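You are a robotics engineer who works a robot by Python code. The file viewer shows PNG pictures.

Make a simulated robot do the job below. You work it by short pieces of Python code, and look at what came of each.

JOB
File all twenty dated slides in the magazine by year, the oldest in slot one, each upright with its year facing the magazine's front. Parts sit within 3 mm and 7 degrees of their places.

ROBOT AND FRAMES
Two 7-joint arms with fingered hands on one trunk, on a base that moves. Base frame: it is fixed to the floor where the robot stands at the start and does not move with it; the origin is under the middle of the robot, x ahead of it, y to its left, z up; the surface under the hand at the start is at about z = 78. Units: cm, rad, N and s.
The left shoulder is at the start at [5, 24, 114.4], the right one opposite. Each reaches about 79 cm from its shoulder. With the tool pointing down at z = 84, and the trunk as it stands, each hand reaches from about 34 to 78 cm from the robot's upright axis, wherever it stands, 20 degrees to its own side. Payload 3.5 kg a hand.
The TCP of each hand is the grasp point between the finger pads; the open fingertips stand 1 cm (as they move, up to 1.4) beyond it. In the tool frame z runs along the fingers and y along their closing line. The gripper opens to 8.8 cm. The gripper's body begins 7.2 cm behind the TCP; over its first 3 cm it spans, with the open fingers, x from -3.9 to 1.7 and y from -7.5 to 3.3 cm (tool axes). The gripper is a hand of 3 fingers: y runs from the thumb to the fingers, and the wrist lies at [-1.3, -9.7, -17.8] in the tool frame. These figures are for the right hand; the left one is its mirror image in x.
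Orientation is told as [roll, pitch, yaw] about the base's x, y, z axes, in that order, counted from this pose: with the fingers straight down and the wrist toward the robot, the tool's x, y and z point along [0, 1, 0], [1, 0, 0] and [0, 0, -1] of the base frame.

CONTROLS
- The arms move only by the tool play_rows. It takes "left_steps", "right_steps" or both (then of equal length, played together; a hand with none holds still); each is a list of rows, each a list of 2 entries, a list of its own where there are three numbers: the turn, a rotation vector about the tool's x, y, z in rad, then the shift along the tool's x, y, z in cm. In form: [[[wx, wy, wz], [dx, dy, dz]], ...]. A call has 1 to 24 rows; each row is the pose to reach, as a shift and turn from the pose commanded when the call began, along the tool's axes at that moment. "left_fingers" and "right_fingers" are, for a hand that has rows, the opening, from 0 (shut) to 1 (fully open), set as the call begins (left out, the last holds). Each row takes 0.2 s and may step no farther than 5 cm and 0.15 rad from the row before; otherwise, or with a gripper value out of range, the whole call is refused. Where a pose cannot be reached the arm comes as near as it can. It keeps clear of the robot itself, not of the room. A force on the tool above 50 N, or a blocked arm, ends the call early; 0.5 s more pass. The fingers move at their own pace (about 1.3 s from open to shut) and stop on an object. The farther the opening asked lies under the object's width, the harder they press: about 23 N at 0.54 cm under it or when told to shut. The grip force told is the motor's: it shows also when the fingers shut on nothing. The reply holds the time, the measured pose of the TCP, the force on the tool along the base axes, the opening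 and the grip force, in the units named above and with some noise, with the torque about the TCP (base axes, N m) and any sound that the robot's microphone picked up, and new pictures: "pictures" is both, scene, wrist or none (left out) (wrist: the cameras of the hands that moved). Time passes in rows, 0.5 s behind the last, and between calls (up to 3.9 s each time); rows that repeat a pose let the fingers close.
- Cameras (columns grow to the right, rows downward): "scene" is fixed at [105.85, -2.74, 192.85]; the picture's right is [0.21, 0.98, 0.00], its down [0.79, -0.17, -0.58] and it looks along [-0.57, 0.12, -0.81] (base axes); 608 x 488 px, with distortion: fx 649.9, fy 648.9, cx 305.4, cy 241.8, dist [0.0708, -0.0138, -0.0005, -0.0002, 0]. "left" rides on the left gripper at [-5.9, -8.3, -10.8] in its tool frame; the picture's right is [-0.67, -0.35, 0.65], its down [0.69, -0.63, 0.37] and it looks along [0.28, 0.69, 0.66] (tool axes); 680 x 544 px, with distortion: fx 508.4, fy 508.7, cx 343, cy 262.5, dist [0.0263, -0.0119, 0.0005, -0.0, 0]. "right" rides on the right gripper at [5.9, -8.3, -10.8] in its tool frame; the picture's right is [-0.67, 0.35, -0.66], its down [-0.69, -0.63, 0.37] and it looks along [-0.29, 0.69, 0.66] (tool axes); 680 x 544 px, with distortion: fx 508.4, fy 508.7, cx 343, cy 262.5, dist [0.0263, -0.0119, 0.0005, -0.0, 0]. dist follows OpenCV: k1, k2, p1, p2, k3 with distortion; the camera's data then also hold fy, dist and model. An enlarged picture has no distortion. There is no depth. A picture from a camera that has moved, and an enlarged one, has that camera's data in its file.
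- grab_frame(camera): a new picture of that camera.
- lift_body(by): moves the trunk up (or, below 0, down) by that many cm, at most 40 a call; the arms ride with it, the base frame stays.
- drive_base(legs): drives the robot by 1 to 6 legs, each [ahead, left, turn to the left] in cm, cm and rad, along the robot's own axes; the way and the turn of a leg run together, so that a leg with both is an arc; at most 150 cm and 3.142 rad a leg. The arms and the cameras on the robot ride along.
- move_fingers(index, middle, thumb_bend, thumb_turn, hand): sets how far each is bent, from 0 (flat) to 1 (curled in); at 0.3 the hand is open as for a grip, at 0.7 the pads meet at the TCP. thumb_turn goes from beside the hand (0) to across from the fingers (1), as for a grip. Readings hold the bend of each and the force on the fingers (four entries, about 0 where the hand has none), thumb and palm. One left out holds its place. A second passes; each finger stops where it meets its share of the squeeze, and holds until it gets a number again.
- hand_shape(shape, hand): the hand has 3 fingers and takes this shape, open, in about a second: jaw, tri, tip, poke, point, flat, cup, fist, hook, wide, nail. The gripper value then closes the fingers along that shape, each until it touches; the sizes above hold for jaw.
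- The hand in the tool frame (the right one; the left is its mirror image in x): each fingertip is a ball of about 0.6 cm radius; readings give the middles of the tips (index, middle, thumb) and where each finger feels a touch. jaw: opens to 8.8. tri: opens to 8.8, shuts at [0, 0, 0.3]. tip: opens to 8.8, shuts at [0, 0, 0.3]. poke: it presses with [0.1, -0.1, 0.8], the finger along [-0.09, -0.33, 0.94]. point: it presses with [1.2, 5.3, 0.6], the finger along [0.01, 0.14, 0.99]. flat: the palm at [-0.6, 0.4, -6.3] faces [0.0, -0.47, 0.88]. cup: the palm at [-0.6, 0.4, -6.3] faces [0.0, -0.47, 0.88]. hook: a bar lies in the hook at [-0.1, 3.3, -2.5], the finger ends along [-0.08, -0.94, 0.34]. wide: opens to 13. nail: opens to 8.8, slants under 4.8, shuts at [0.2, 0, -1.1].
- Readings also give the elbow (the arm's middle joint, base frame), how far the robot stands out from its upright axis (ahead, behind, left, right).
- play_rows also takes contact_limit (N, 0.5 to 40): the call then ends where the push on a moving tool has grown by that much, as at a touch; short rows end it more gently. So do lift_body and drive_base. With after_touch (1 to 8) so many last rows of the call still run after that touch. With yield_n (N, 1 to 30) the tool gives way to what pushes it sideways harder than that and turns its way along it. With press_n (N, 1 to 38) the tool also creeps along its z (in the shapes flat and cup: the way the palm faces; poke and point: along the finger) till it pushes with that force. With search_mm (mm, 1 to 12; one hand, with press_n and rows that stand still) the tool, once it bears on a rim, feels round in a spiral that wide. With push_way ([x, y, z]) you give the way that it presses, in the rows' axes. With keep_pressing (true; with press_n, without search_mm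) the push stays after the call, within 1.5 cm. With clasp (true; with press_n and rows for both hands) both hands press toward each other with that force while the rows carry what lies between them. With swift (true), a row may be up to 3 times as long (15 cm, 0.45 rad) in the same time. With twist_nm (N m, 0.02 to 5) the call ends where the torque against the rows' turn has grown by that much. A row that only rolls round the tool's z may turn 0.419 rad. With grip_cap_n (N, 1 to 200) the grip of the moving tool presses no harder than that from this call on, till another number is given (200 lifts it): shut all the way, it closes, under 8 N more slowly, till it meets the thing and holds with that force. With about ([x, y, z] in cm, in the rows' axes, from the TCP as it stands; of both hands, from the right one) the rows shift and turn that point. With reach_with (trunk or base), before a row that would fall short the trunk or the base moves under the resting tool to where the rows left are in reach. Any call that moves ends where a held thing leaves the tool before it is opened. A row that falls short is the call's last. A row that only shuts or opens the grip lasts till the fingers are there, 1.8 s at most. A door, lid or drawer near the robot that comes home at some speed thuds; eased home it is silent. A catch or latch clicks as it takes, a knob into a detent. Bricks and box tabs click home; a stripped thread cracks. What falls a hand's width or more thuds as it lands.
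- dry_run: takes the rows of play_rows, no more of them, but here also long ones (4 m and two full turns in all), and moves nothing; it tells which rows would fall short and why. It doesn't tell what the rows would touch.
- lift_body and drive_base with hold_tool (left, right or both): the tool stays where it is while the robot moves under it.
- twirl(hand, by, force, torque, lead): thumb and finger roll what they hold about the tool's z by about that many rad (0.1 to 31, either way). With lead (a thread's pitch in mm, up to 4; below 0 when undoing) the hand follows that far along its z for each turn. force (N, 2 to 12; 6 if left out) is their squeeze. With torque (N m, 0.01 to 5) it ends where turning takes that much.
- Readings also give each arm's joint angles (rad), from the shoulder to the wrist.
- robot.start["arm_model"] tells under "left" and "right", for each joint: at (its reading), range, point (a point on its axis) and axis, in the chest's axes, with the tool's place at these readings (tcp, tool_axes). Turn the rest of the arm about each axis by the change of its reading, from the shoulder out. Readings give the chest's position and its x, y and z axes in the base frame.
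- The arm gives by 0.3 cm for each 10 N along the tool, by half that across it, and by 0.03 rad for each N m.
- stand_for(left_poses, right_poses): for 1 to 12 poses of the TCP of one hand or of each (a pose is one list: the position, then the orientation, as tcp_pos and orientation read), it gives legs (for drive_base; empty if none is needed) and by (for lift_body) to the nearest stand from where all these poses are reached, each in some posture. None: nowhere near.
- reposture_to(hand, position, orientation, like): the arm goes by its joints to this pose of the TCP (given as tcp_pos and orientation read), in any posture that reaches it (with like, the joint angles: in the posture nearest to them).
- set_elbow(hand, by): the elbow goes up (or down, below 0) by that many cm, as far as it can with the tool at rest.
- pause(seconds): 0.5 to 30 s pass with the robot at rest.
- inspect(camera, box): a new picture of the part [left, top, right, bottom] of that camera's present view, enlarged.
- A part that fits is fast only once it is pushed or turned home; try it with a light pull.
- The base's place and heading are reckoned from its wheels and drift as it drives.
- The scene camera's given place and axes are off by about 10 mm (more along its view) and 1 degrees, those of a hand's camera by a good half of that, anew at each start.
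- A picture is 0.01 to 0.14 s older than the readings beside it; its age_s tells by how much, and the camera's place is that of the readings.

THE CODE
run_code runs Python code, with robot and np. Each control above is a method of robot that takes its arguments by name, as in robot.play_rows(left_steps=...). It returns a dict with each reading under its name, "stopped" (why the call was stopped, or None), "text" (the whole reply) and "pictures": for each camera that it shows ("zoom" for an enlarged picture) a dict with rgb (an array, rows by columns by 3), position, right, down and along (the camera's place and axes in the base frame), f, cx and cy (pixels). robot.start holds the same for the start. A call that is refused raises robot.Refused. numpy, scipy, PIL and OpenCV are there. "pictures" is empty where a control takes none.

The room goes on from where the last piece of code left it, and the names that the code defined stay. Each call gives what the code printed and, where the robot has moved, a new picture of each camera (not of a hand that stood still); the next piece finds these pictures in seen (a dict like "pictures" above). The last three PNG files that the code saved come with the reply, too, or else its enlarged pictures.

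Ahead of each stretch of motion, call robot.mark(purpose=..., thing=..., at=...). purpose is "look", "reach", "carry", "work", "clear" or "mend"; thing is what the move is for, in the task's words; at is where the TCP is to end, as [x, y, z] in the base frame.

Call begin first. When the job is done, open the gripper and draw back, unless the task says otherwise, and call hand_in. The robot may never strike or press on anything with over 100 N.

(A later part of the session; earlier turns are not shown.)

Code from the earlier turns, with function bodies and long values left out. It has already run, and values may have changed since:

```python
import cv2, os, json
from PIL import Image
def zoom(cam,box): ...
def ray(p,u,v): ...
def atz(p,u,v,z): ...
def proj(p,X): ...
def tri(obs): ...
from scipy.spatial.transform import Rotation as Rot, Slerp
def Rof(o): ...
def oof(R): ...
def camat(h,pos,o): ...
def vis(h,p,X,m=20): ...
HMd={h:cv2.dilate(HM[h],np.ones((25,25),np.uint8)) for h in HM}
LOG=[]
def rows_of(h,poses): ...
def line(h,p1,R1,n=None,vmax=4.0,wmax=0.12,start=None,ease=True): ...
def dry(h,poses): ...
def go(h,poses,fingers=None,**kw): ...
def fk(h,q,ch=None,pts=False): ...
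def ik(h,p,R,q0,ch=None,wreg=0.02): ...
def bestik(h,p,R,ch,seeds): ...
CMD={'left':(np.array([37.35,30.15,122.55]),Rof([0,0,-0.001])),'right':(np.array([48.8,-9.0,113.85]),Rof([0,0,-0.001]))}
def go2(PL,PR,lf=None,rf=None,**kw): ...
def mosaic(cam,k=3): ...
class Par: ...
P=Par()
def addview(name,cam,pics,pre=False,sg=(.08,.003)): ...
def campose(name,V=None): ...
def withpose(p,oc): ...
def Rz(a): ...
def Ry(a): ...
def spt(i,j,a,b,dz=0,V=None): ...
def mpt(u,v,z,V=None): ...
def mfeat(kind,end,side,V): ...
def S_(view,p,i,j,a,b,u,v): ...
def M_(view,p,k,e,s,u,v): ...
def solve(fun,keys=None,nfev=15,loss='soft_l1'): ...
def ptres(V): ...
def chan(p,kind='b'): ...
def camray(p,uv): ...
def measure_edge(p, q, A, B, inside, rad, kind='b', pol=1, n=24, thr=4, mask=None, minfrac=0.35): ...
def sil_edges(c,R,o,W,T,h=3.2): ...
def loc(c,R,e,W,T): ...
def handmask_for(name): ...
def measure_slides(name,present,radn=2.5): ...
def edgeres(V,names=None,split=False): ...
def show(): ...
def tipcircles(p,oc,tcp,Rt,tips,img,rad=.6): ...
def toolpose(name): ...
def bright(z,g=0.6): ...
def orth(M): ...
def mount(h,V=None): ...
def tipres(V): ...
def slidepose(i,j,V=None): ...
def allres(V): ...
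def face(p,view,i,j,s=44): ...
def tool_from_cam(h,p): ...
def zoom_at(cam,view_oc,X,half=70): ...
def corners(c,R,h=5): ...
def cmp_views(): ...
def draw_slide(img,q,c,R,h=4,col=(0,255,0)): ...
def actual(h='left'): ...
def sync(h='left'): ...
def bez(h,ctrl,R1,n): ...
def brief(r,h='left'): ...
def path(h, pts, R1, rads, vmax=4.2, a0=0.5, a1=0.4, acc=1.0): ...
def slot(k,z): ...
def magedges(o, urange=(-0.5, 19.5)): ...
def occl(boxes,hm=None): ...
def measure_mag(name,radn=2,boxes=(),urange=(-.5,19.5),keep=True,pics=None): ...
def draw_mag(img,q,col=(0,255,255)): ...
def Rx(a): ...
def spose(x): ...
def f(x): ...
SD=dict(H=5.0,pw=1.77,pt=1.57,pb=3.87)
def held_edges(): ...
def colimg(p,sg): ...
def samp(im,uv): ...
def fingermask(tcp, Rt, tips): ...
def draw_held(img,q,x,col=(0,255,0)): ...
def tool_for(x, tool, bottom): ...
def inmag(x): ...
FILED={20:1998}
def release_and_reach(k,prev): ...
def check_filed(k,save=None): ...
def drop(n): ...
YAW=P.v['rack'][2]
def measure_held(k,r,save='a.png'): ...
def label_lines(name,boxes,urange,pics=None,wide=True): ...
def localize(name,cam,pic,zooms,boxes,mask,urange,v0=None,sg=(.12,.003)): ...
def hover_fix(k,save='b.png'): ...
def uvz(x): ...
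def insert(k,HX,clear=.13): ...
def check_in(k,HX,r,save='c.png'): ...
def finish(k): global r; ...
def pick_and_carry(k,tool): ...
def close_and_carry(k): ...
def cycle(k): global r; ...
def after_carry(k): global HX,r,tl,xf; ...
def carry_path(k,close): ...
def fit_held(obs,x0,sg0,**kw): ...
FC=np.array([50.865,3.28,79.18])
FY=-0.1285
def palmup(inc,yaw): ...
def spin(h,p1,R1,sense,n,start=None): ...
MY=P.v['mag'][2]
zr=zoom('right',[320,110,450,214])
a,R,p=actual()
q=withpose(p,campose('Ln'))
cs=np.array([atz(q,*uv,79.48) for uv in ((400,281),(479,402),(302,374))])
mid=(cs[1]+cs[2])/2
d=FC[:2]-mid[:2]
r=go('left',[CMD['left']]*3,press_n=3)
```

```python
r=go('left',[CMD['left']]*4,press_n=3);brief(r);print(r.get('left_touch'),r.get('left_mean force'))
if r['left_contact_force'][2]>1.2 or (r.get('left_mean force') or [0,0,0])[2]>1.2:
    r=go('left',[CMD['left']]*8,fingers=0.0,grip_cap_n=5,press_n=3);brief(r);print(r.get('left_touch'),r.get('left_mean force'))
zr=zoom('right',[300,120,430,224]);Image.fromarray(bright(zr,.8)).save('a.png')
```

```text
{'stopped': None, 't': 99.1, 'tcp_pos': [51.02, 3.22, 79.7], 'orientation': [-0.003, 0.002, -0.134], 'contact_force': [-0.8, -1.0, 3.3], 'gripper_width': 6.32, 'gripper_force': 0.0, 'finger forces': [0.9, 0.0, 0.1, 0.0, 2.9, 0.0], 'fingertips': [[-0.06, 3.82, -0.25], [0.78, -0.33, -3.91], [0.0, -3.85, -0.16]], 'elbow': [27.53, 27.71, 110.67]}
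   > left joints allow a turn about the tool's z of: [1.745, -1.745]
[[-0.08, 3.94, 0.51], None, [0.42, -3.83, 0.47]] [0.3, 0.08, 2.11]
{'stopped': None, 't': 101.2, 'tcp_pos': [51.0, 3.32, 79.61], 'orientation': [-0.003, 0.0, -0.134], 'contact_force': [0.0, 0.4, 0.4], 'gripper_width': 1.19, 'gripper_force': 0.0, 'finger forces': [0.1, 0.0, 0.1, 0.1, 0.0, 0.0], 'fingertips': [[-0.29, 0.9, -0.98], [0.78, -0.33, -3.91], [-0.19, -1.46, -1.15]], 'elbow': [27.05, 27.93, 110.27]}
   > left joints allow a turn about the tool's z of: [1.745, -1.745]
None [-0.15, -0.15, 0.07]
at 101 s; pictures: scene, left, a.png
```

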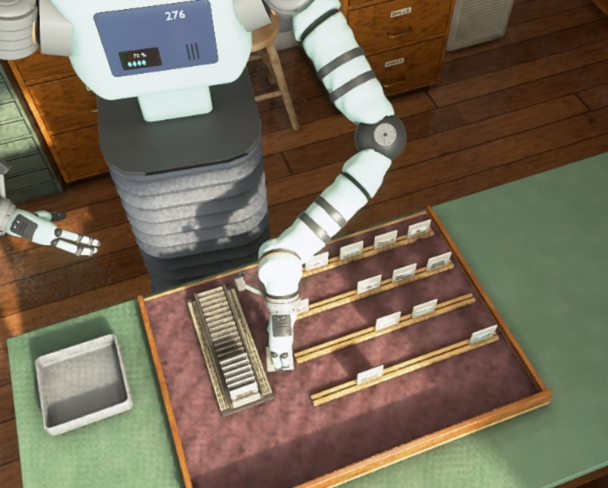

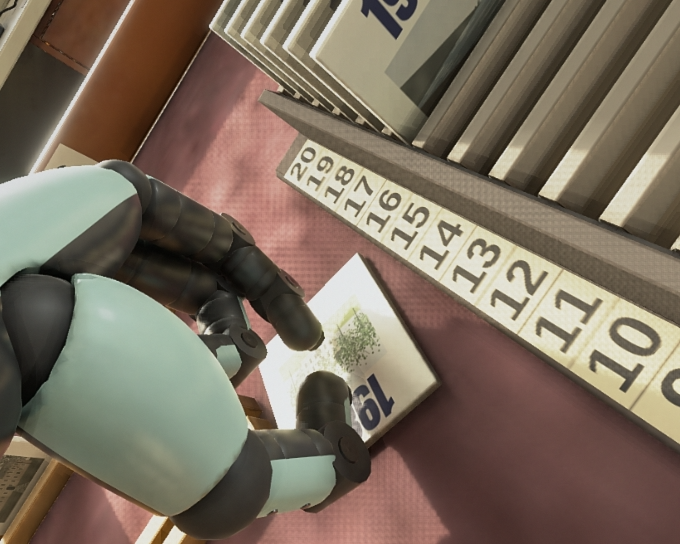

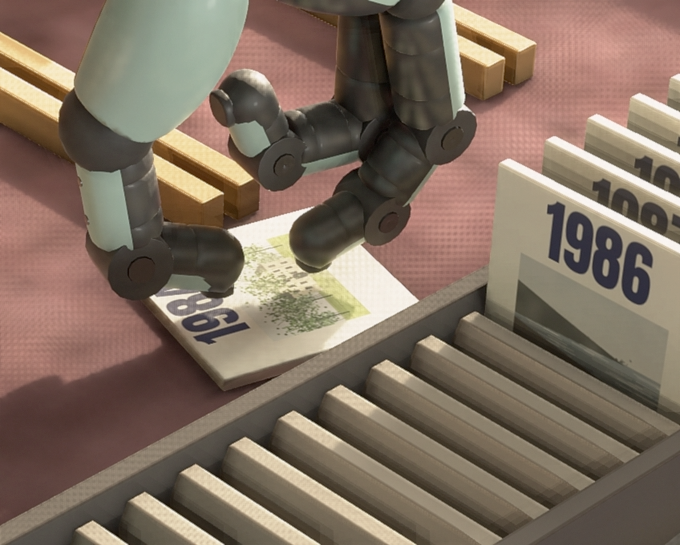

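```python
a,R,p=actual();addview('Ln','left',[p]);q=withpose(p,campose('Ln'))
cs=np.array([atz(q,*uv,79.48) for uv in ((358,253),(438,384))]);print(cs,a);drop('Ln')
sync();r=go('left',[(CMD['left'][0]+[0,0,.5],CMD['left'][1])]*7,fingers=5.3/8.8);brief(r)
zr=zoom('right',[295,120,425,224]);Image.fromarray(bright(zr,.7)).save('a.png')
zl=zoom('left',[230,235,490,535]);Image.fromarray(bright(zl,.7)).save('b.png')
```

```text
[[53.033  0.526 79.48 ]
 [47.985  1.191 79.48 ]] [50.823  3.388 79.648]
{'stopped': None, 't': 103.1, 'tcp_pos': [50.96, 3.2, 80.07], 'orientation': [-0.003, 0.0, -0.134], 'contact_force': [0.1, -0.8, 0.5], 'gripper_width': 5.21, 'gripper_force': 0.0, 'finger forces': [0.0, 0.0, 0.1, 0.1, 0.0, 0.0], 'fingertips': [[0.06, 3.25, -0.65], [0.78, -0.33, -3.91], [-0.01, -3.3, -0.83]], 'elbow': [27.1, 27.74, 110.38]}
   > left joints allow a turn about the tool's z of: [0.698, -1.745]
at 103 s; pictures: scene, left, a.png, b.png
```

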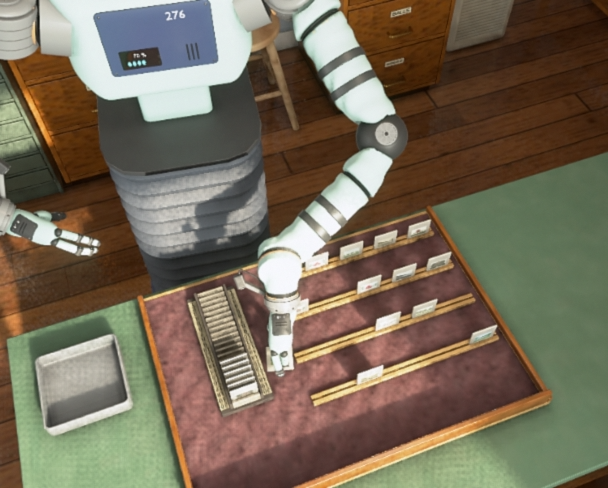

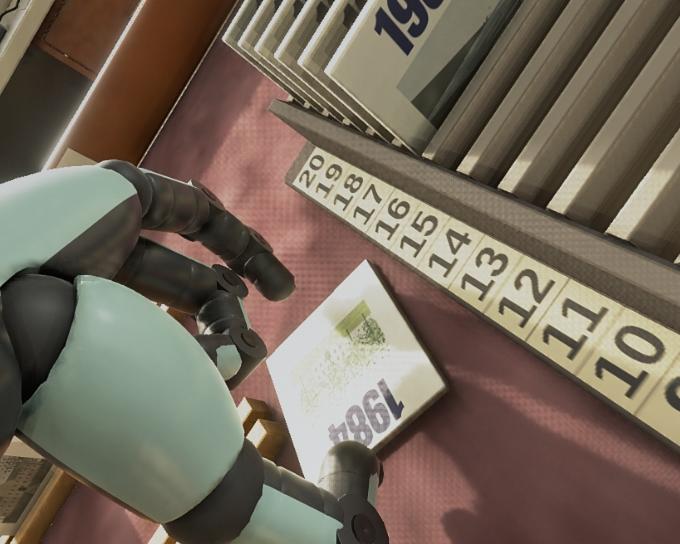

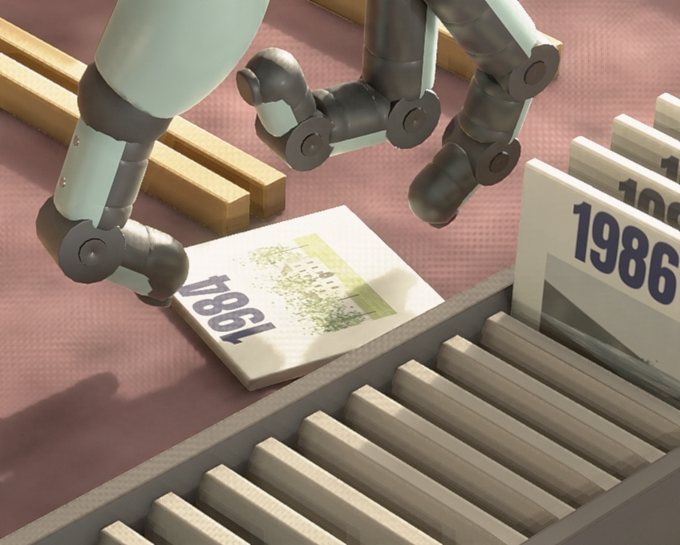

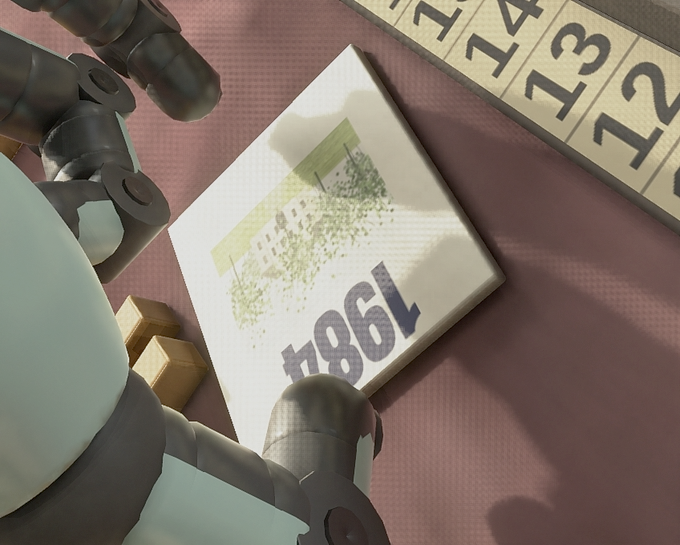

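```python
a,R,p=actual();addview('Ln','left',[p]);q=withpose(zl,campose('Ln'))
cs=np.array([atz(q,*uv,79.48) for uv in ((351,45),(499,281),(169,230))]);mid=(cs[1]+cs[2])/2;print(cs,mid,a);drop('Ln')
CMD['left']=(a,R)
r=go('left',line('left',np.r_[mid[:2]+[.03,0],79.4],R,n=2),contact_limit=2.5);brief(r)
r=go('left',[CMD['left']]*6,press_n=4);brief(r);print(r.get('left_touch'),r.get('left_mean force'))
zr=zoom('right',[295,120,425,224]);Image.fromarray(bright(zr,.7)).save('a.png')
```

```text
[[52.988  0.547 79.48 ]
 [47.958  1.176 79.48 ]
 [53.586  5.492 79.48 ]] [50.772  3.334 79.48 ] [50.841  3.368 80.032]
{'stopped': None, 't': 103.8, 'tcp_pos': [50.89, 3.16, 79.55], 'orientation': [-0.003, 0.0, -0.134], 'contact_force': [0.0, -0.3, -0.4], 'gripper_width': 5.21, 'gripper_force': 0.0, 'finger forces': [0.0, 0.0, 0.0, 0.1, 0.0, 0.1], 'fingertips': [[0.06, 3.25, -0.65], [0.78, -0.33, -3.91], [-0.01, -3.3, -0.83]], 'elbow': [27.09, 27.48, 110.49]}
   > left joints allow a turn about the tool's z of: [1.745, -1.745]
{'stopped': None, 't': 105.2, 'tcp_pos': [50.92, 3.27, 79.07], 'orientation': [-0.002, -0.004, -0.135], 'contact_force': [0.1, 0.2, 5.1], 'gripper_width': 5.15, 'gripper_force': 0.1, 'finger forces': [3.7, 0.1, 0.1, 0.0, 1.3, 0.0], 'fingertips': [[0.02, 3.18, -0.83], [0.78, -0.33, -3.91], [-0.01, -3.3, -0.83]], 'elbow': [27.14, 27.34, 110.02]}
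   > left joints allow a turn about the tool's z of: [1.745, -1.745]
[[-0.34, 3.23, -0.14], None, [0.34, -3.01, -0.11]] [0.17, -0.05, 1.77]
at 105 s; pictures: scene, left, a.png
```

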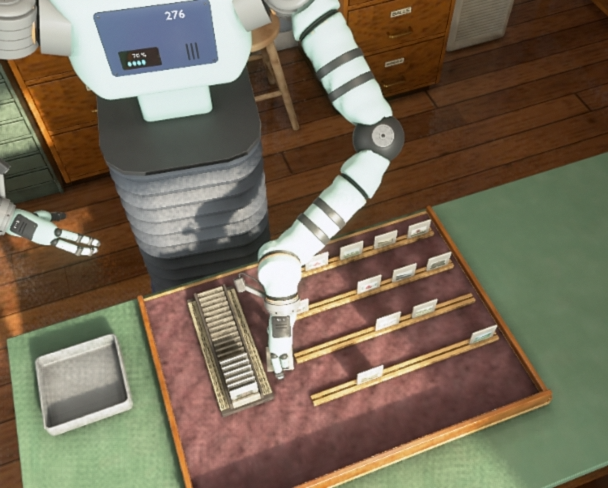

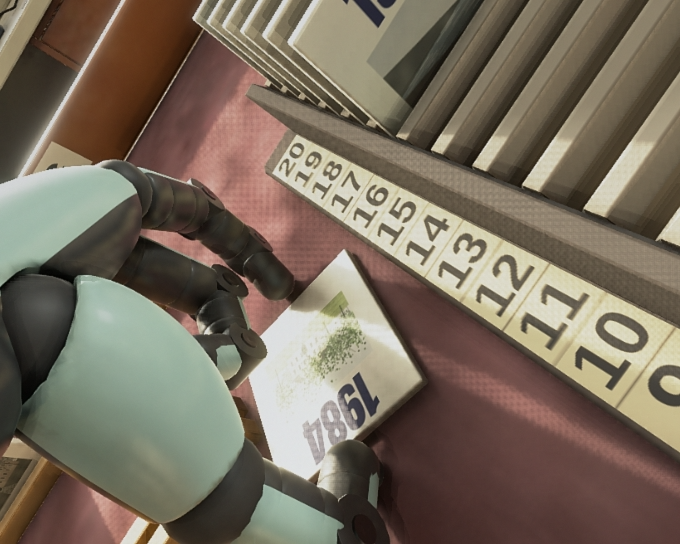

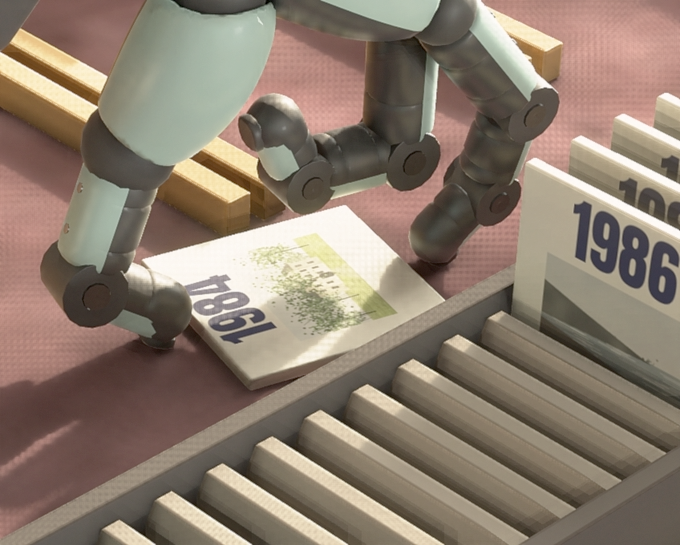

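```python
r=go('left',[CMD['left']]*4,fingers=4.5/8.8,grip_cap_n=5,press_n=4);brief(r);print(r.get('left_touch'),r.get('left_mean force'))
if r['left_gripper_force']<1.5 and r['left_contact_force'][2]<2.5:
    r=go('left',[CMD['left']]*4,press_n=4);brief(r);print(r.get('left_touch'),r.get('left_mean force'))
zr=zoom('right',[295,120,425,224]);Image.fromarray(bright(zr,.7)).save('a.png')
```

```text
{'stopped': None, 't': 107.8, 'tcp_pos': [50.9, 3.3, 78.81], 'orientation': [-0.002, -0.002, -0.133], 'contact_force': [-0.7, -0.2, 3.6], 'gripper_width': 4.35, 'gripper_force': 0.7, 'finger forces': [2.6, 0.0, 0.0, 0.1, 2.7, 0.1], 'fingertips': [[-0.04, 2.78, -1.08], [0.7, -0.32, -4.11], [0.01, -2.79, -1.12]], 'elbow': [27.06, 27.15, 110.1]}
   > left joints allow a turn about the tool's z of: [1.745, -1.571]
[[0.08, 2.6, -0.58], None, [0.08, -2.37, -0.62]] [-0.09, 0.0, 3.78]
at 108 s; pictures: scene, left, a.png
```

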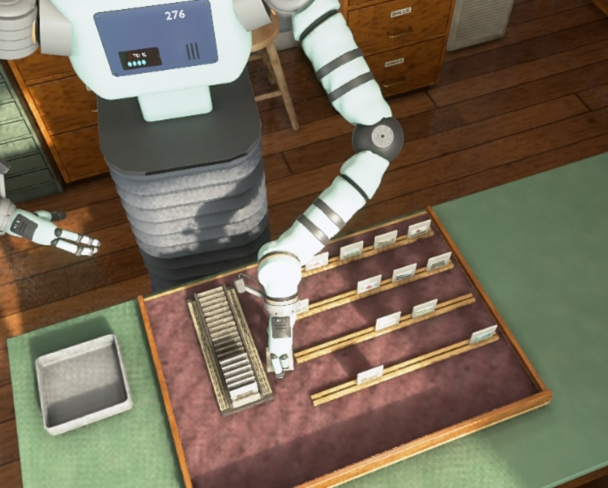

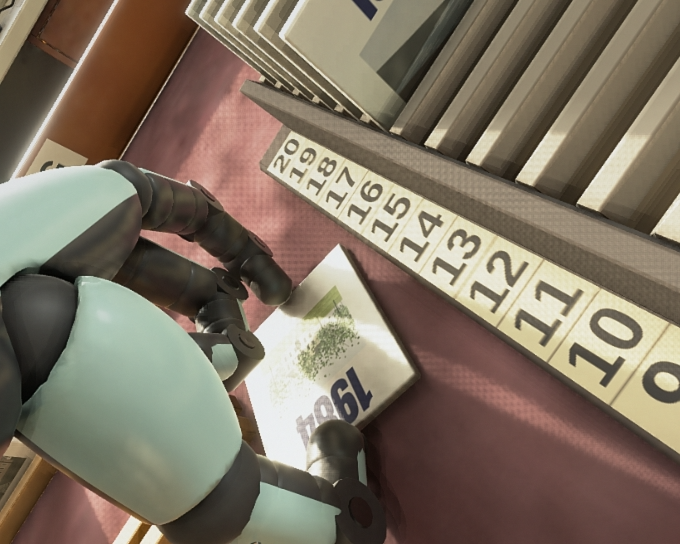

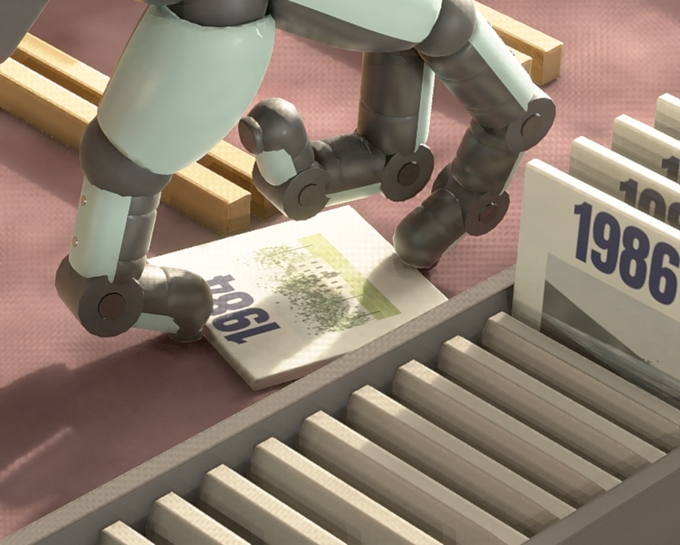

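```python
r=go('left',[CMD['left']]*4,fingers=0.0,grip_cap_n=5,press_n=3);brief(r);print(r.get('left_touch'),r.get('left_mean force'))
if r['left_gripper_width']>3.6 and r['left_gripper_force']>3:
    sync();a,R=CMD['left'];r=go('left',[(a+[0,0,.8*i],R) for i in (.5,1.5,2.5,3.5,4.3)]);brief(r);print(r.get('left_touch'))
zr=zoom('right',[295,95,425,199]);Image.fromarray(bright(zr,.7)).save('a.png')
```

```text
{'stopped': None, 't': 108.8, 'tcp_pos': [50.87, 3.34, 78.82], 'orientation': [-0.003, -0.001, -0.135], 'contact_force': [-0.4, -0.4, 2.3], 'gripper_width': 4.39, 'gripper_force': 5.0, 'finger forces': [6.4, 0.0, 0.0, 0.0, 6.9, 0.1], 'fingertips': [[-0.08, 2.85, -1.0], [0.7, -0.25, -4.6], [-0.12, -2.69, -1.07]], 'elbow': [27.06, 27.15, 110.1]}
   > left joints allow a turn about the tool's z of: [1.745, -1.745]
[[0.21, 2.65, -0.58], None, [0.21, -2.31, -0.49]] [-0.81, 0.49, 3.23]
{'stopped': None, 't': 110.2, 'tcp_pos': [50.82, 3.21, 82.26], 'orientation': [-0.001, -0.001, -0.135], 'contact_force': [-0.1, -0.5, 0.7], 'gripper_width': 4.41, 'gripper_force': 4.8, 'finger forces': [5.7, 0.0, 0.0, 0.0, 5.7, 0.0], 'fingertips': [[-0.08, 2.85, -1.0], [0.68, -0.3, -4.76], [-0.12, -2.69, -1.07]], 'elbow': [27.36, 28.54, 111.51]}
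   > left joints allow a turn about the tool's z of: [0.698, -1.745]
[[0.3, 2.65, -0.55], None, [0.24, -2.23, -0.47]]
at 110 s; pictures: scene, left, a.png
```

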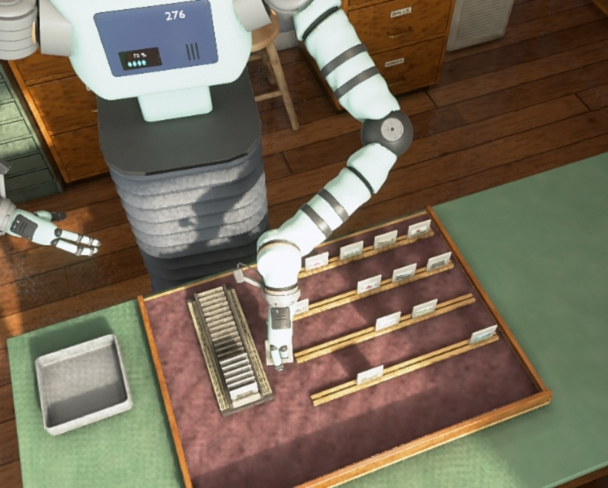

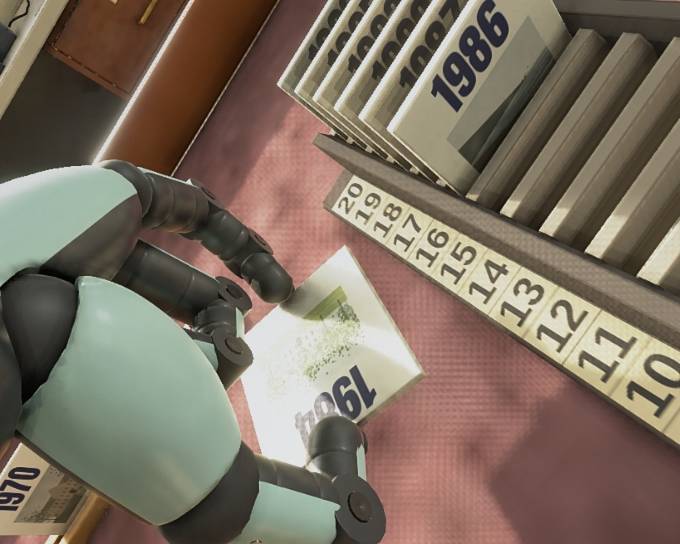

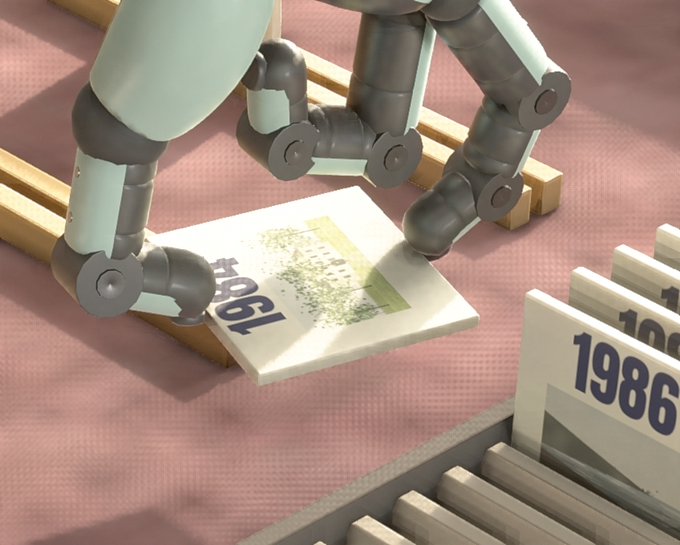

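```python
def flat_fit(x0,tool,qs_,sg=(.15,.15,.12,.04,.04,.04),masks=None):
    # slide lying face up: x0 = centre(3), roll, pitch, yaw of its down direction
    E=[((0.15,),)]
    rng=np.random.default_rng(0);t=np.linspace(0,1,24)[:,None];pw,pt,pb=SD['pw'],SD['pt']-2.5,SD['pb']-2.5;h=.15
    E=[((2.5,-2.35,h),(2.5,2.35,h),1),((-2.35,2.5,h),(2.35,2.5,h),1),((-2.5,-2.35,h),(-2.5,2.35,h),.6),((-2.35,-2.5,h),(2.35,-2.5,h),.6),((-2.5,-2.35,-h),(-2.5,2.35,-h),.5),((-2.35,-2.5,-h),(2.35,-2.5,-h),.5),((pb,-pw,h),(pb,pw,h),.7)]
    Lp=np.concatenate([np.array(a)+(np.array(b)-a)*t for a,b,w in E]);Ld=np.concatenate([np.tile(np.array(b)-a,(24,1)) for a,b,w in E]);Wt=np.repeat([w for a,b,w in E],24)
    mu=np.array(x0,float);sg=np.array(sg);cov=np.diag(sg**2);N=900
    for k in range(10):
        xs=rng.multivariate_normal(mu,cov,N);Rs=Rot.from_euler('xyz',xs[:,3:]).as_matrix();sc_=np.zeros(N);c,R=spose(mu)
        for n,(p,q) in enumerate(qs_):
            X0=c+Lp@R.T;uv0=proj(q,X0);d=proj(q,X0+.01*Ld@R.T)-uv0;d/=np.linalg.norm(d,axis=1)[:,None];nr=np.c_[-d[:,1],d[:,0]]
            ok=np.ones(len(X0),bool) if masks is None or masks[n] is None else ~masks[n](q,X0)
            s=round(max(1.,p['f']/np.linalg.norm(c-q['position'])*[.08,.08,.06,.045,.03,.02,.015,.015,.015,.015][k]),1);im=colimg(p,s)
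            uv=proj(q,(xs[:,None,:3]+np.einsum('nij,kj->nki',Rs,Lp[ok])).reshape(-1,3)).reshape(N,-1,2)
            sc_+=(np.sqrt(np.linalg.norm(samp(im,uv+nr[ok]*s)-samp(im,uv-nr[ok]*s),axis=2)+.5)*Wt[ok]).sum(1)
        sc_-=(((xs-x0)/sg)**2).sum(1);el=xs[np.argsort(-sc_)[:N//14]];mu=el.mean(0);cov=np.cov(el.T)*1.8+np.diag((sg*.02)**2)
    c,R=spose(mu);ims=[]
    for p,q in qs_:
        im=bright(p,.9)
        for a,b,w in E: cv2.polylines(im,[(proj(q,[c+R@a,c+R@b])*16).astype(np.int32)],False,(0,160,0),1,cv2.LINE_AA,4)
        ims.append(cv2.resize(im,(680,544)))
    Image.fromarray(np.hstack(ims)).save('a.png');return mu
def flat_uv(x):
    m=P.v['mag'];return Rz(-m[2])@(x[:3]-[m[0],m[1],0]),np.degrees(x[3:]-[0,0,m[2]])
a,R,p=actual();zl=zoom('left',[220,230,480,480]);addview('Ln','left',[p]);addview('Rn','right',[robot.grab_frame(camera='right')['pictures']['right']]);P.v['v_Rn']=np.array([0.018,0.13,-0.008,-0.001,0.001,0])
xF=flat_fit(np.r_[a+R@[0,.2,-.55],0,0,FY],(a,R),[(zl,withpose(zl,campose('Ln'))),(zr,withpose(zr,campose('Rn')))]);drop('Ln');drop('Rn')
print(xF,R.T@(xF[:3]-a));FT=(R.T@(xF[:3]-a),R.T@spose(xF)[1])
def tool_for_flat(c): Rt=Rz(MY)@FT[1].T;return np.array(c)-Rt@FT[0],Rt
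p1,R1=tool_for_flat(mpt(17.3,0,86.3));print(p1,oof(R1));CMD['left']=(a,R)
Pp=path('left',[np.r_[a[:2],86.4],np.r_[p1[:2],86.4],p1],R1,[(1.2,1.5),(1.5,.5)],vmax=1.8,a0=.4,a1=.3,acc=.4);print(len(Pp),dry('left',Pp))
robot.mark(purpose='mend',thing='fallen slide 1984, laid on the filed slides for a new grip',at=(p1-[0,0,.9]).tolist())
r=go('left',Pp);brief(r);print(r.get('left_touch'))
```

```text
[51.164  3.443 82.482  0.1    0.005 -0.123] [ 0.145  0.378 -0.306]
[51.974 -5.434 86.007] [-0.101 -0.007  0.135]
11 every row is in reach
left fingertips at the last pose, as now bent (base frame): [[55.0, -5.1, 87.1], [51.7, -4.4, 90.7], [49.5, -5.8, 87.2]]
{'stopped': None, 't': 112.8, 'tcp_pos': [52.2, -5.51, 86.01], 'orientation': [-0.099, -0.005, 0.136], 'contact_force': [0.1, -0.8, -0.5], 'gripper_width': 4.41, 'gripper_force': 4.7, 'finger forces': [5.6, 0.1, 0.0, 0.1, 5.6, 0.1], 'fingertips': [[-0.08, 2.85, -1.0], [0.68, -0.3, -4.76], [-0.12, -2.69, -1.07]], 'elbow': [29.23, 21.43, 110.33]}
   > left joints allow a turn about the tool's z of: [1.047, -1.396]
[[0.36, 2.73, -0.58], None, [0.22, -2.23, -0.55]]
at 113 s; pictures: scene, left, a.png
```

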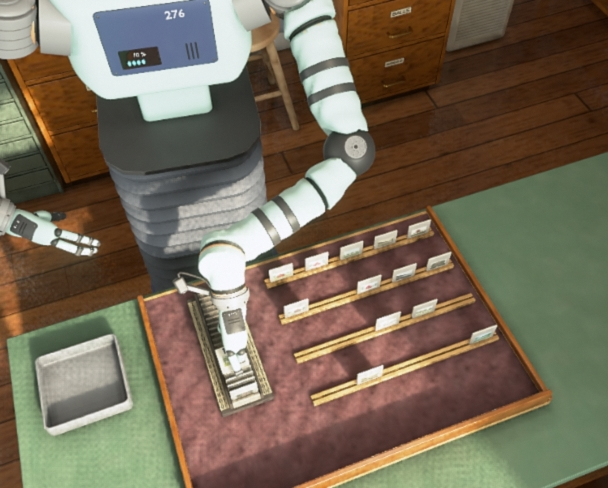

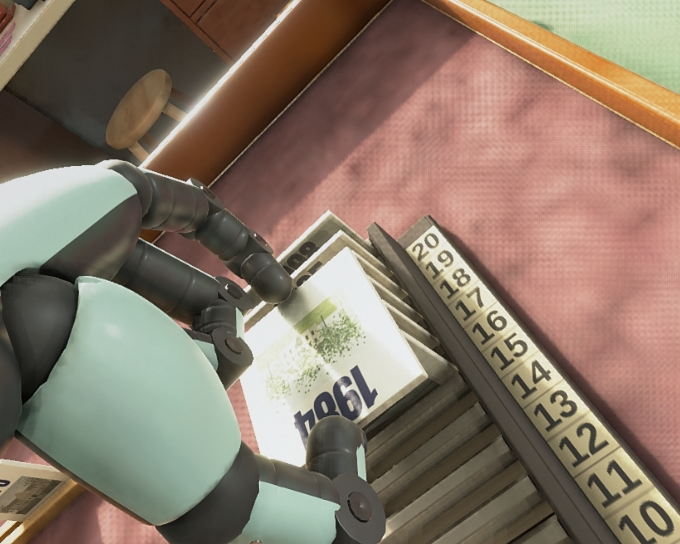

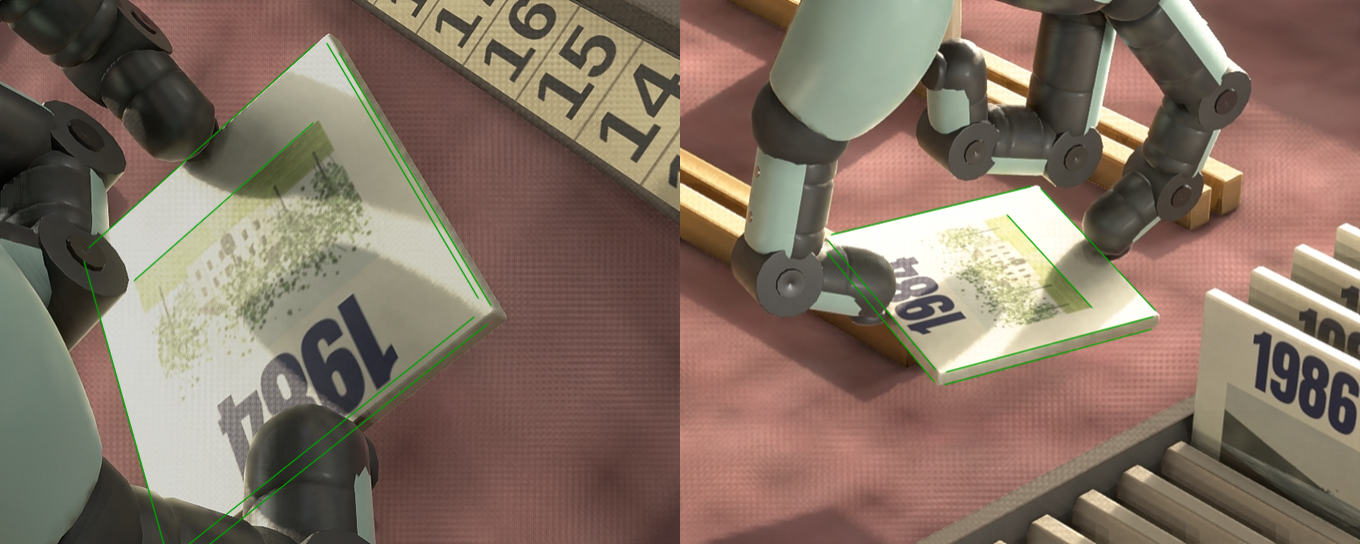

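```python
def both_local(k,mask,hide):
    a,R,p=actual();boxes=[(slot(m,85.2),Rz(YAW)) for m in FILED]+hide
    zl2=zoom('left',[380,304,680,544]);n=localize('Ln','left',p,[zl2],boxes,mask,(k-8,k+1.5))
    pr=robot.grab_frame(camera='right')['pictures']['right'];zr=zoom('right',[335,85,475,197]);n2=localize('Rn','right',pr,[zr],boxes,HMd['right'],(-.5,k-1.5),np.array([0.018,0.13,-0.008,-0.001,0.001,0]),sg=(.05,.002))
    print(n,n2,P.v['v_Ln'],P.v['v_Rn']);return zr
mk=np.zeros((544,680),np.uint8);cv2.fillPoly(mk,[np.array([(0,0),(300,200),(350,240),(432,375),(375,420),(390,544),(0,544)])],1)
zr=both_local(14,mk,[]);tool=toolpose('Ln');a,R=tool
zl=zoom('left',[220,230,480,480]);ql=withpose(zl,campose('Ln'));qr=withpose(zr,campose('Rn'))
xF=flat_fit(np.r_[a+R@[0.1,.25,-.5],-.05,0,MY],tool,[(zl,ql),(zr,qr)],sg=(.15,.15,.12,.07,.03,.03));print(flat_uv(xF),R.T@(xF[:3]-a),a)
```

```text
(29, 13, 0.48) (4, 0, 0.37) [-0.036 -0.167  0.022  0.011  0.003 -0.001] [ 0.024  0.124 -0.019 -0.001  0.001 -0.   ]
(array([17.147, -0.278, 86.398]), array([ 1.917,  0.223, -0.192])) [-0.028  0.169 -0.482] [52.047 -5.546 85.915]
at 113 s; pictures: a.png
```

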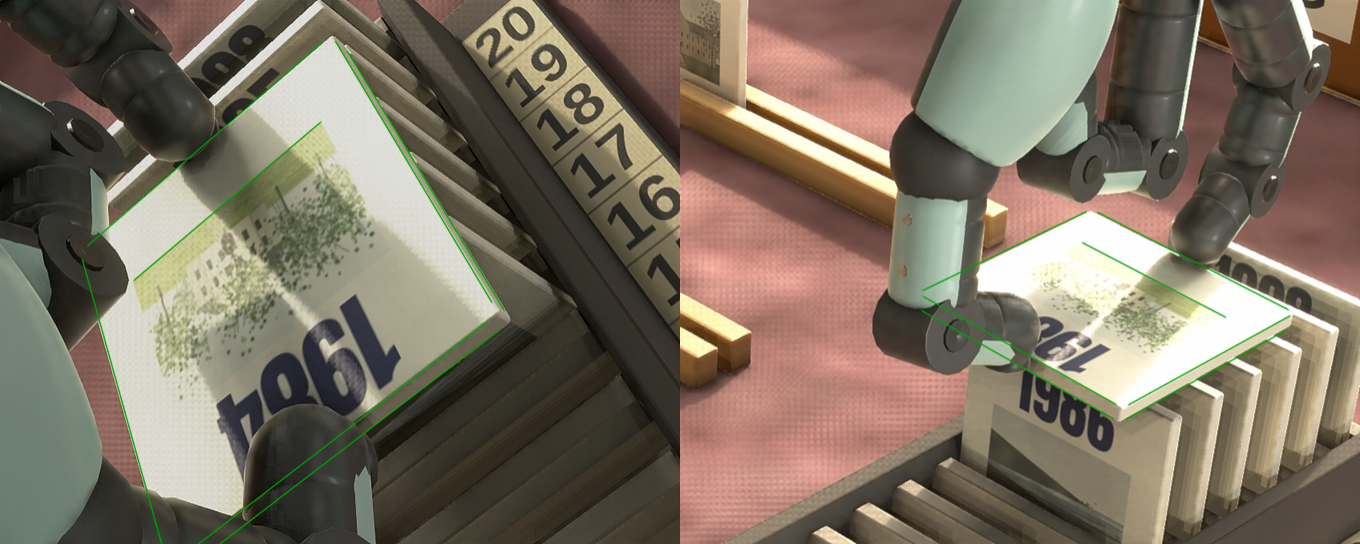

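```python
FT=(R.T@(xF[:3]-a),R.T@spose(xF)[1]);drop('Ln');drop('Rn');CMD['left']=(a,R)
p1,R1=tool_for_flat(mpt(17.4,0,85.55))
r=go('left',line('left',p1,R1,n=3),contact_limit=1.5);brief(r)
if not r['stopped']:
    r=go('left',[CMD['left'],(p1+[0,0,.1],R1),(p1+[0,0,.15],R1),(p1+[0,0,.15],R1)],fingers=5.2/8.8);brief(r);print(r.get('left_touch'))
zr=zoom('right',[335,85,475,197]);Image.fromarray(bright(zr,.8)).save('a.png')
```

```text
{'stopped': None, 't': 113.7, 'tcp_pos': [52.45, -5.31, 85.14], 'orientation': [-0.136, -0.009, 0.14], 'contact_force': [-0.9, -0.4, -0.3], 'gripper_width': 4.41, 'gripper_force': 4.8, 'finger forces': [5.8, 0.0, 0.0, 0.0, 5.8, 0.0], 'fingertips': [[-0.08, 2.85, -1.0], [0.67, -0.22, -4.78], [0.04, -2.73, -1.07]], 'elbow': [28.96, 22.03, 110.13]}
   > left joints allow a turn about the tool's z of: [2.094, -1.396]
{'stopped': None, 't': 115.3, 'tcp_pos': [52.33, -5.26, 85.28], 'orientation': [-0.136, -0.009, 0.14], 'contact_force': [-1.0, -0.4, 0.5], 'gripper_width': 5.14, 'gripper_force': 0.0, 'finger forces': [0.1, 0.0, 0.0, 0.0, 0.1, 0.0], 'fingertips': [[-0.07, 3.28, -0.84], [0.73, -0.3, -3.92], [0.0, -3.34, -0.94]], 'elbow': [28.96, 22.03, 110.13]}
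   > left joints allow a turn about the tool's z of: [2.094, -1.396]
None
at 115 s; pictures: scene, left, a.png
```

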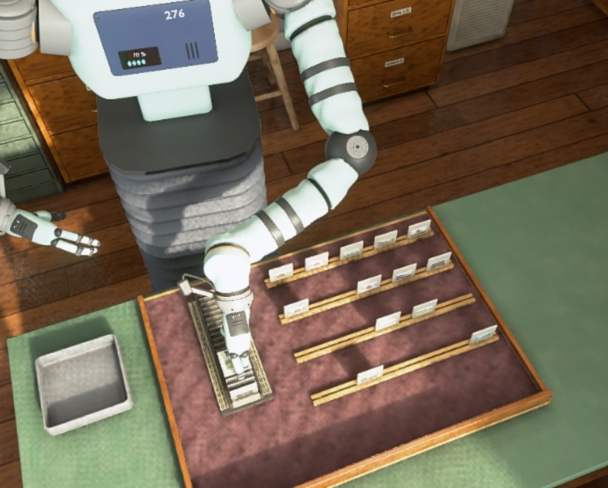

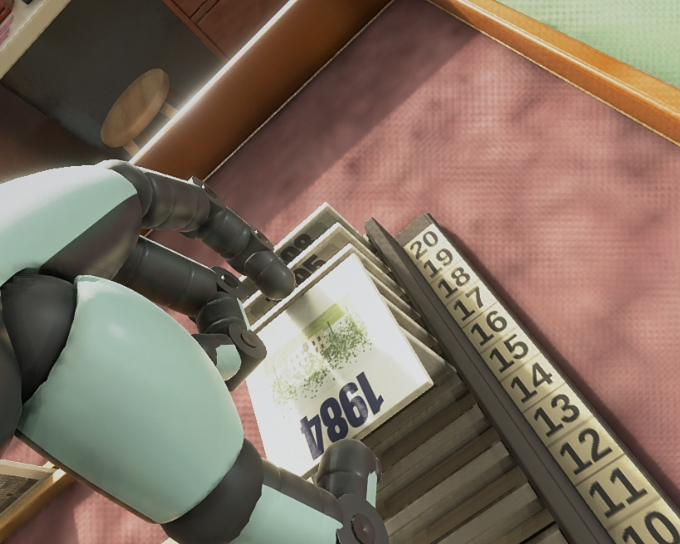

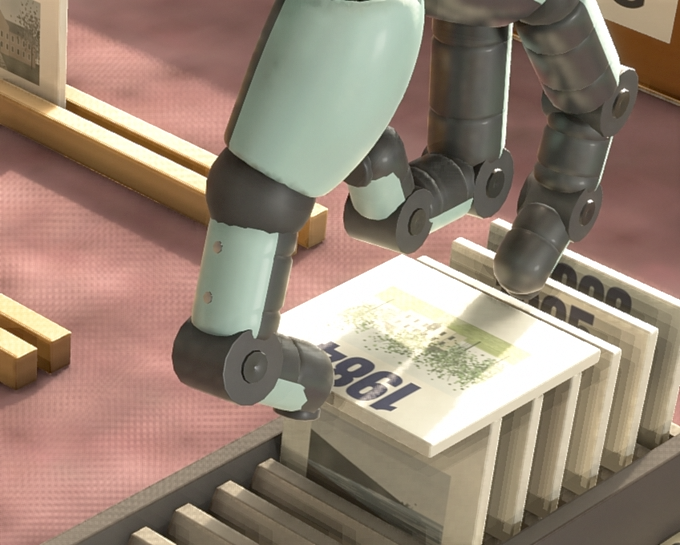

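```python
sync();a,R=CMD['left']
robot.mark(purpose='mend',thing='slide 1984, new grip on its top margin',at=mpt(15.7,0,85.4).tolist())
r=go('left',path('left',[a+[0,0,3.5],mpt(15,0,90.5)],Rof([0,0,MY]),[(2,1.5)]))
r=robot.hand_shape(shape='jaw',hand='left')
sync();Rp=palmup(.17,MY);p0,Ra=CMD['left']
w=Rot.from_matrix(Rp@Ra.T).as_rotvec();ang=np.linalg.norm(w);ax=w/ang
if ax@[.7,0,-.7]<0:ax=-ax;ang=2*np.pi-ang
st_=np.r_[.4,.8,np.ones(20),.8,.4];s_=np.cumsum(st_)/st_.sum();print(ang,ang*np.diff(s_).max())
p1=mpt(11.6,0,87.4)
Pp=[(np.r_[p0[:2]+(p1-p0)[:2]*s,p0[2]+(p1[2]-p0[2])*s**4],Rot.from_rotvec(ax*ang*s).as_matrix()@Ra) for s in s_]
t=dry('left',Pp);print(t)
if 'every row' in t:
    r=go('left',Pp,fingers=0.25);brief(r);print(r['left_joint angles'])
```

```text
3.1442096620675866 0.1403665027708746
left hand would fall short: row 24 (row 24: the arm would meet the robot's body; short by 0.0 cm and 1.257 rad; another posture of the arm reaches the last pose; with reach_with the robot looks for a place from which the rows are in reach)
left fingertips at the last pose, as now bent (base frame): [[46.0, -5.7, 82.7], [46.4, -7.0, 82.9], [47.6, -5.9, 92.5]]
at 118 s; pictures: scene, left
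```

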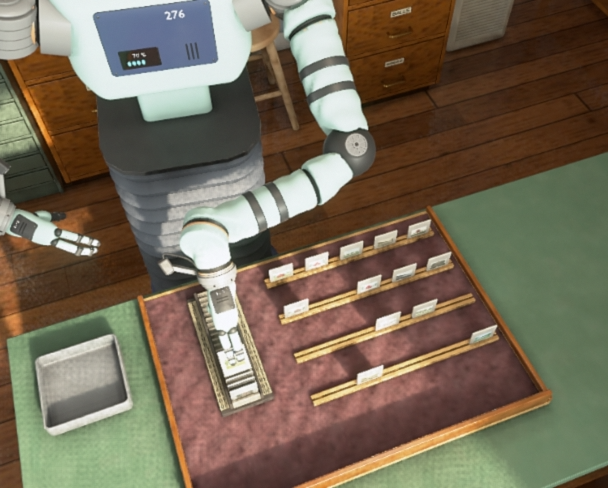

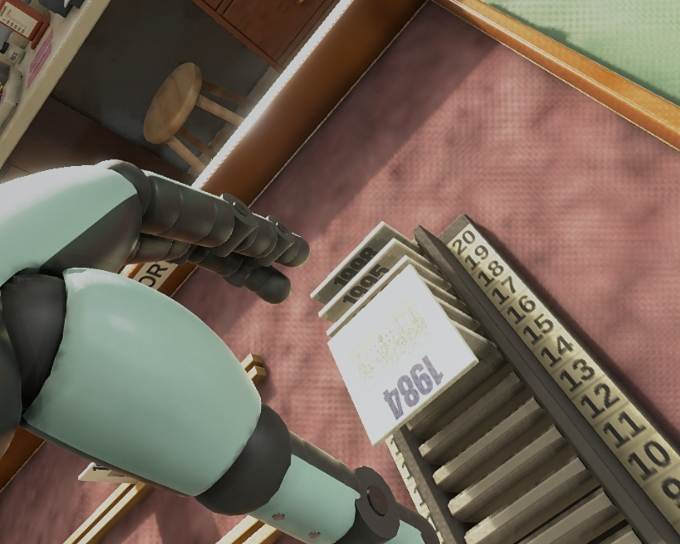

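```python
def spin_rows(p1,Rp,pw=4):
    p0,Ra=CMD['left'];w=Rot.from_matrix(Rp@Ra.T).as_rotvec();ang=np.linalg.norm(w);ax=w/ang
    if ax@[.7,0,-.7]<0:ax=-ax;ang=2*np.pi-ang
    return [(np.r_[p0[:2]+(p1-p0)[:2]*s,p0[2]+(p1[2]-p0[2])*s**pw],Rot.from_rotvec(ax*ang*s).as_matrix()@Ra) for s in s_]
print(LOG[-1][2]['left_joint angles'],r['left_elbow'])
for inc in (.17,.22,.28):
  for yw in (MY,MY-.15,MY-.3):
    for u,z in ((11.6,87.4),(12.5,87.4),(13.3,88),(12.5,85.8)):
        t=dry('left',spin_rows(mpt(u,0,z),palmup(inc,yw))).split('\n')[0];print(inc,round(yw,2),u,z,t[:110])
```

```text
[0.976, 0.387, -1.21, 1.566, 0.902, -1.751, 2.044] [30.05, 20.98, 111.22]
0.17 0.15 11.6 87.4 left hand would fall short: row 24 (row 24: the arm would meet the robot's body; short by 0.0 cm and 1.257 rad
0.17 0.15 12.5 87.4 left hand would fall short: row 24 (row 24: the arm would meet the robot's body; short by 0.0 cm and 1.257 rad
0.17 0.15 13.3 88 left hand would fall short: row 24 (row 24: the arm would meet the robot's body; short by 0.0 cm and 1.257 rad
0.17 0.15 12.5 85.8 left hand would fall short: row 24 (row 24: the arm would meet the robot's body; short by 0.1 cm and 1.257 rad
0.17 -0.0 11.6 87.4 left hand would fall short: row 23, 24 (row 23: the arm would meet the robot's body; short by 0.1 cm and 1.134
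0.17 -0.0 12.5 87.4 left hand would fall short: row 23, 24 (row 23: the arm would meet the robot's body; short by 0.1 cm and 1.117
0.17 -0.0 13.3 88 left hand would fall short: row 23, 24 (row 23: the arm would meet the robot's body; short by 0.1 cm and 1.117
0.17 -0.0 12.5 85.8 left hand would fall short: row 23, 24 (row 23: the arm would meet the robot's body; short by 0.1 cm and 1.117
0.17 -0.15 11.6 87.4 left hand would fall short: row 22, 23, 24 (row 22: the arm would meet the robot's body; short by 0.1 cm and 1
0.17 -0.15 12.5 87.4 left hand would fall short: row 22, 23, 24 (row 22: the arm would meet the robot's body; short by 0.1 cm and 1
0.17 -0.15 13.3 88 left hand would fall short: row 22, 23, 24 (row 22: the arm would meet the robot's body; short by 0.1 cm and 1
0.17 -0.15 12.5 85.8 left hand would fall short: row 22, 23, 24 (row 22: the arm would meet the robot's body; short by 0.1 cm and 1
0.22 0.15 11.6 87.4 left hand would fall short: row 24 (row 24: the arm would meet the robot's body; short by 0.1 cm and 1.309 rad
0.22 0.15 12.5 87.4 left hand would fall short: row 24 (row 24: the arm would meet the robot's body; short by 0.1 cm and 1.292 rad
0.22 0.15 13.3 88 left hand would fall short: row 24 (row 24: the arm would meet the robot's body; short by 0.1 cm and 1.292 rad
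0.22 0.15 12.5 85.8 left hand would fall short: row 24 (row 24: the arm would meet the robot's body; short by 0.1 cm and 1.292 rad
0.22 -0.0 11.6 87.4 left hand would fall short: row 23, 24 (row 23: the arm would meet the robot's body; short by 0.1 cm and 1.169
0.22 -0.0 12.5 87.4 left hand would fall short: row 23, 24 (row 23: the arm would meet the robot's body; short by 0.1 cm and 1.169
0.22 -0.0 13.3 88 left hand would fall short: row 23, 24 (row 23: the arm would meet the robot's body; short by 0.1 cm and 1.169
0.22 -0.0 12.5 85.8 left hand would fall short: row 23, 24 (row 23: the arm would meet the robot's body; short by 0.1 cm and 1.152
0.22 -0.15 11.6 87.4 left hand would fall short: row 22, 23, 24 (row 22: the arm would meet the robot's body; short by 0.1 cm and 1
0.22 -0.15 12.5 87.4 left hand would fall short: row 22, 23, 24 (row 22: the arm would meet the robot's body; short by 0.1 cm and 1
0.22 -0.15 13.3 88 left hand would fall short: row 22, 23, 24 (row 22: the arm would meet the robot's body; short by 0.1 cm and 1
0.22 -0.15 12.5 85.8 left hand would fall short: row 22, 23, 24 (row 22: the arm would meet the robot's body; short by 0.1 cm and 1
0.28 0.15 11.6 87.4 left hand would fall short: row 24 (row 24: the arm would meet the robot's body; short by 0.1 cm and 1.361 rad
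0.28 0.15 12.5 87.4 left hand would fall short: row 24 (row 24: the arm would meet the robot's body; short by 0.1 cm and 1.344 rad
0.28 0.15 13.3 88 left hand would fall short: row 24 (row 24: the arm would meet the robot's body; short by 0.1 cm and 1.344 rad
0.28 0.15 12.5 85.8 left hand would fall short: row 24 (row 24: the arm would meet the robot's body; short by 0.1 cm and 1.344 rad
0.28 -0.0 11.6 87.4 left hand would fall short: row 23, 24 (row 23: the arm would meet the robot's body; short by 0.1 cm and 1.222
0.28 -0.0 12.5 87.4 left hand would fall short: row 23, 24 (row 23: the arm would meet the robot's body; short by 0.1 cm and 1.222
0.28 -0.0 13.3 88 left hand would fall short: row 23, 24 (row 23: the arm would meet the robot's body; short by 0.1 cm and 1.222
0.28 -0.0 12.5 85.8 left hand would fall short: row 23, 24 (row 23: the arm would meet the robot's body; short by 0.1 cm and 1.204
0.28 -0.15 11.6 87.4 left hand would fall short: row 22, 23, 24 (row 22: the arm would meet the robot's body; short by 0.1 cm and 1
0.28 -0.15 12.5 87.4 left hand would fall short: row 22, 23, 24 (row 22: the arm would meet the robot's body; short by 0.1 cm and 1
0.28 -0.15 13.3 88 left hand would fall short: row 22, 23, 24 (row 22: the arm would meet the robot's body; short by 0.1 cm and 1
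0.28 -0.15 12.5 85.8 left hand would fall short: row 22, 23, 24 (row 22: the arm would meet the robot's body; short by 0.2 cm and 1
at 118 s; pictures: scene
```

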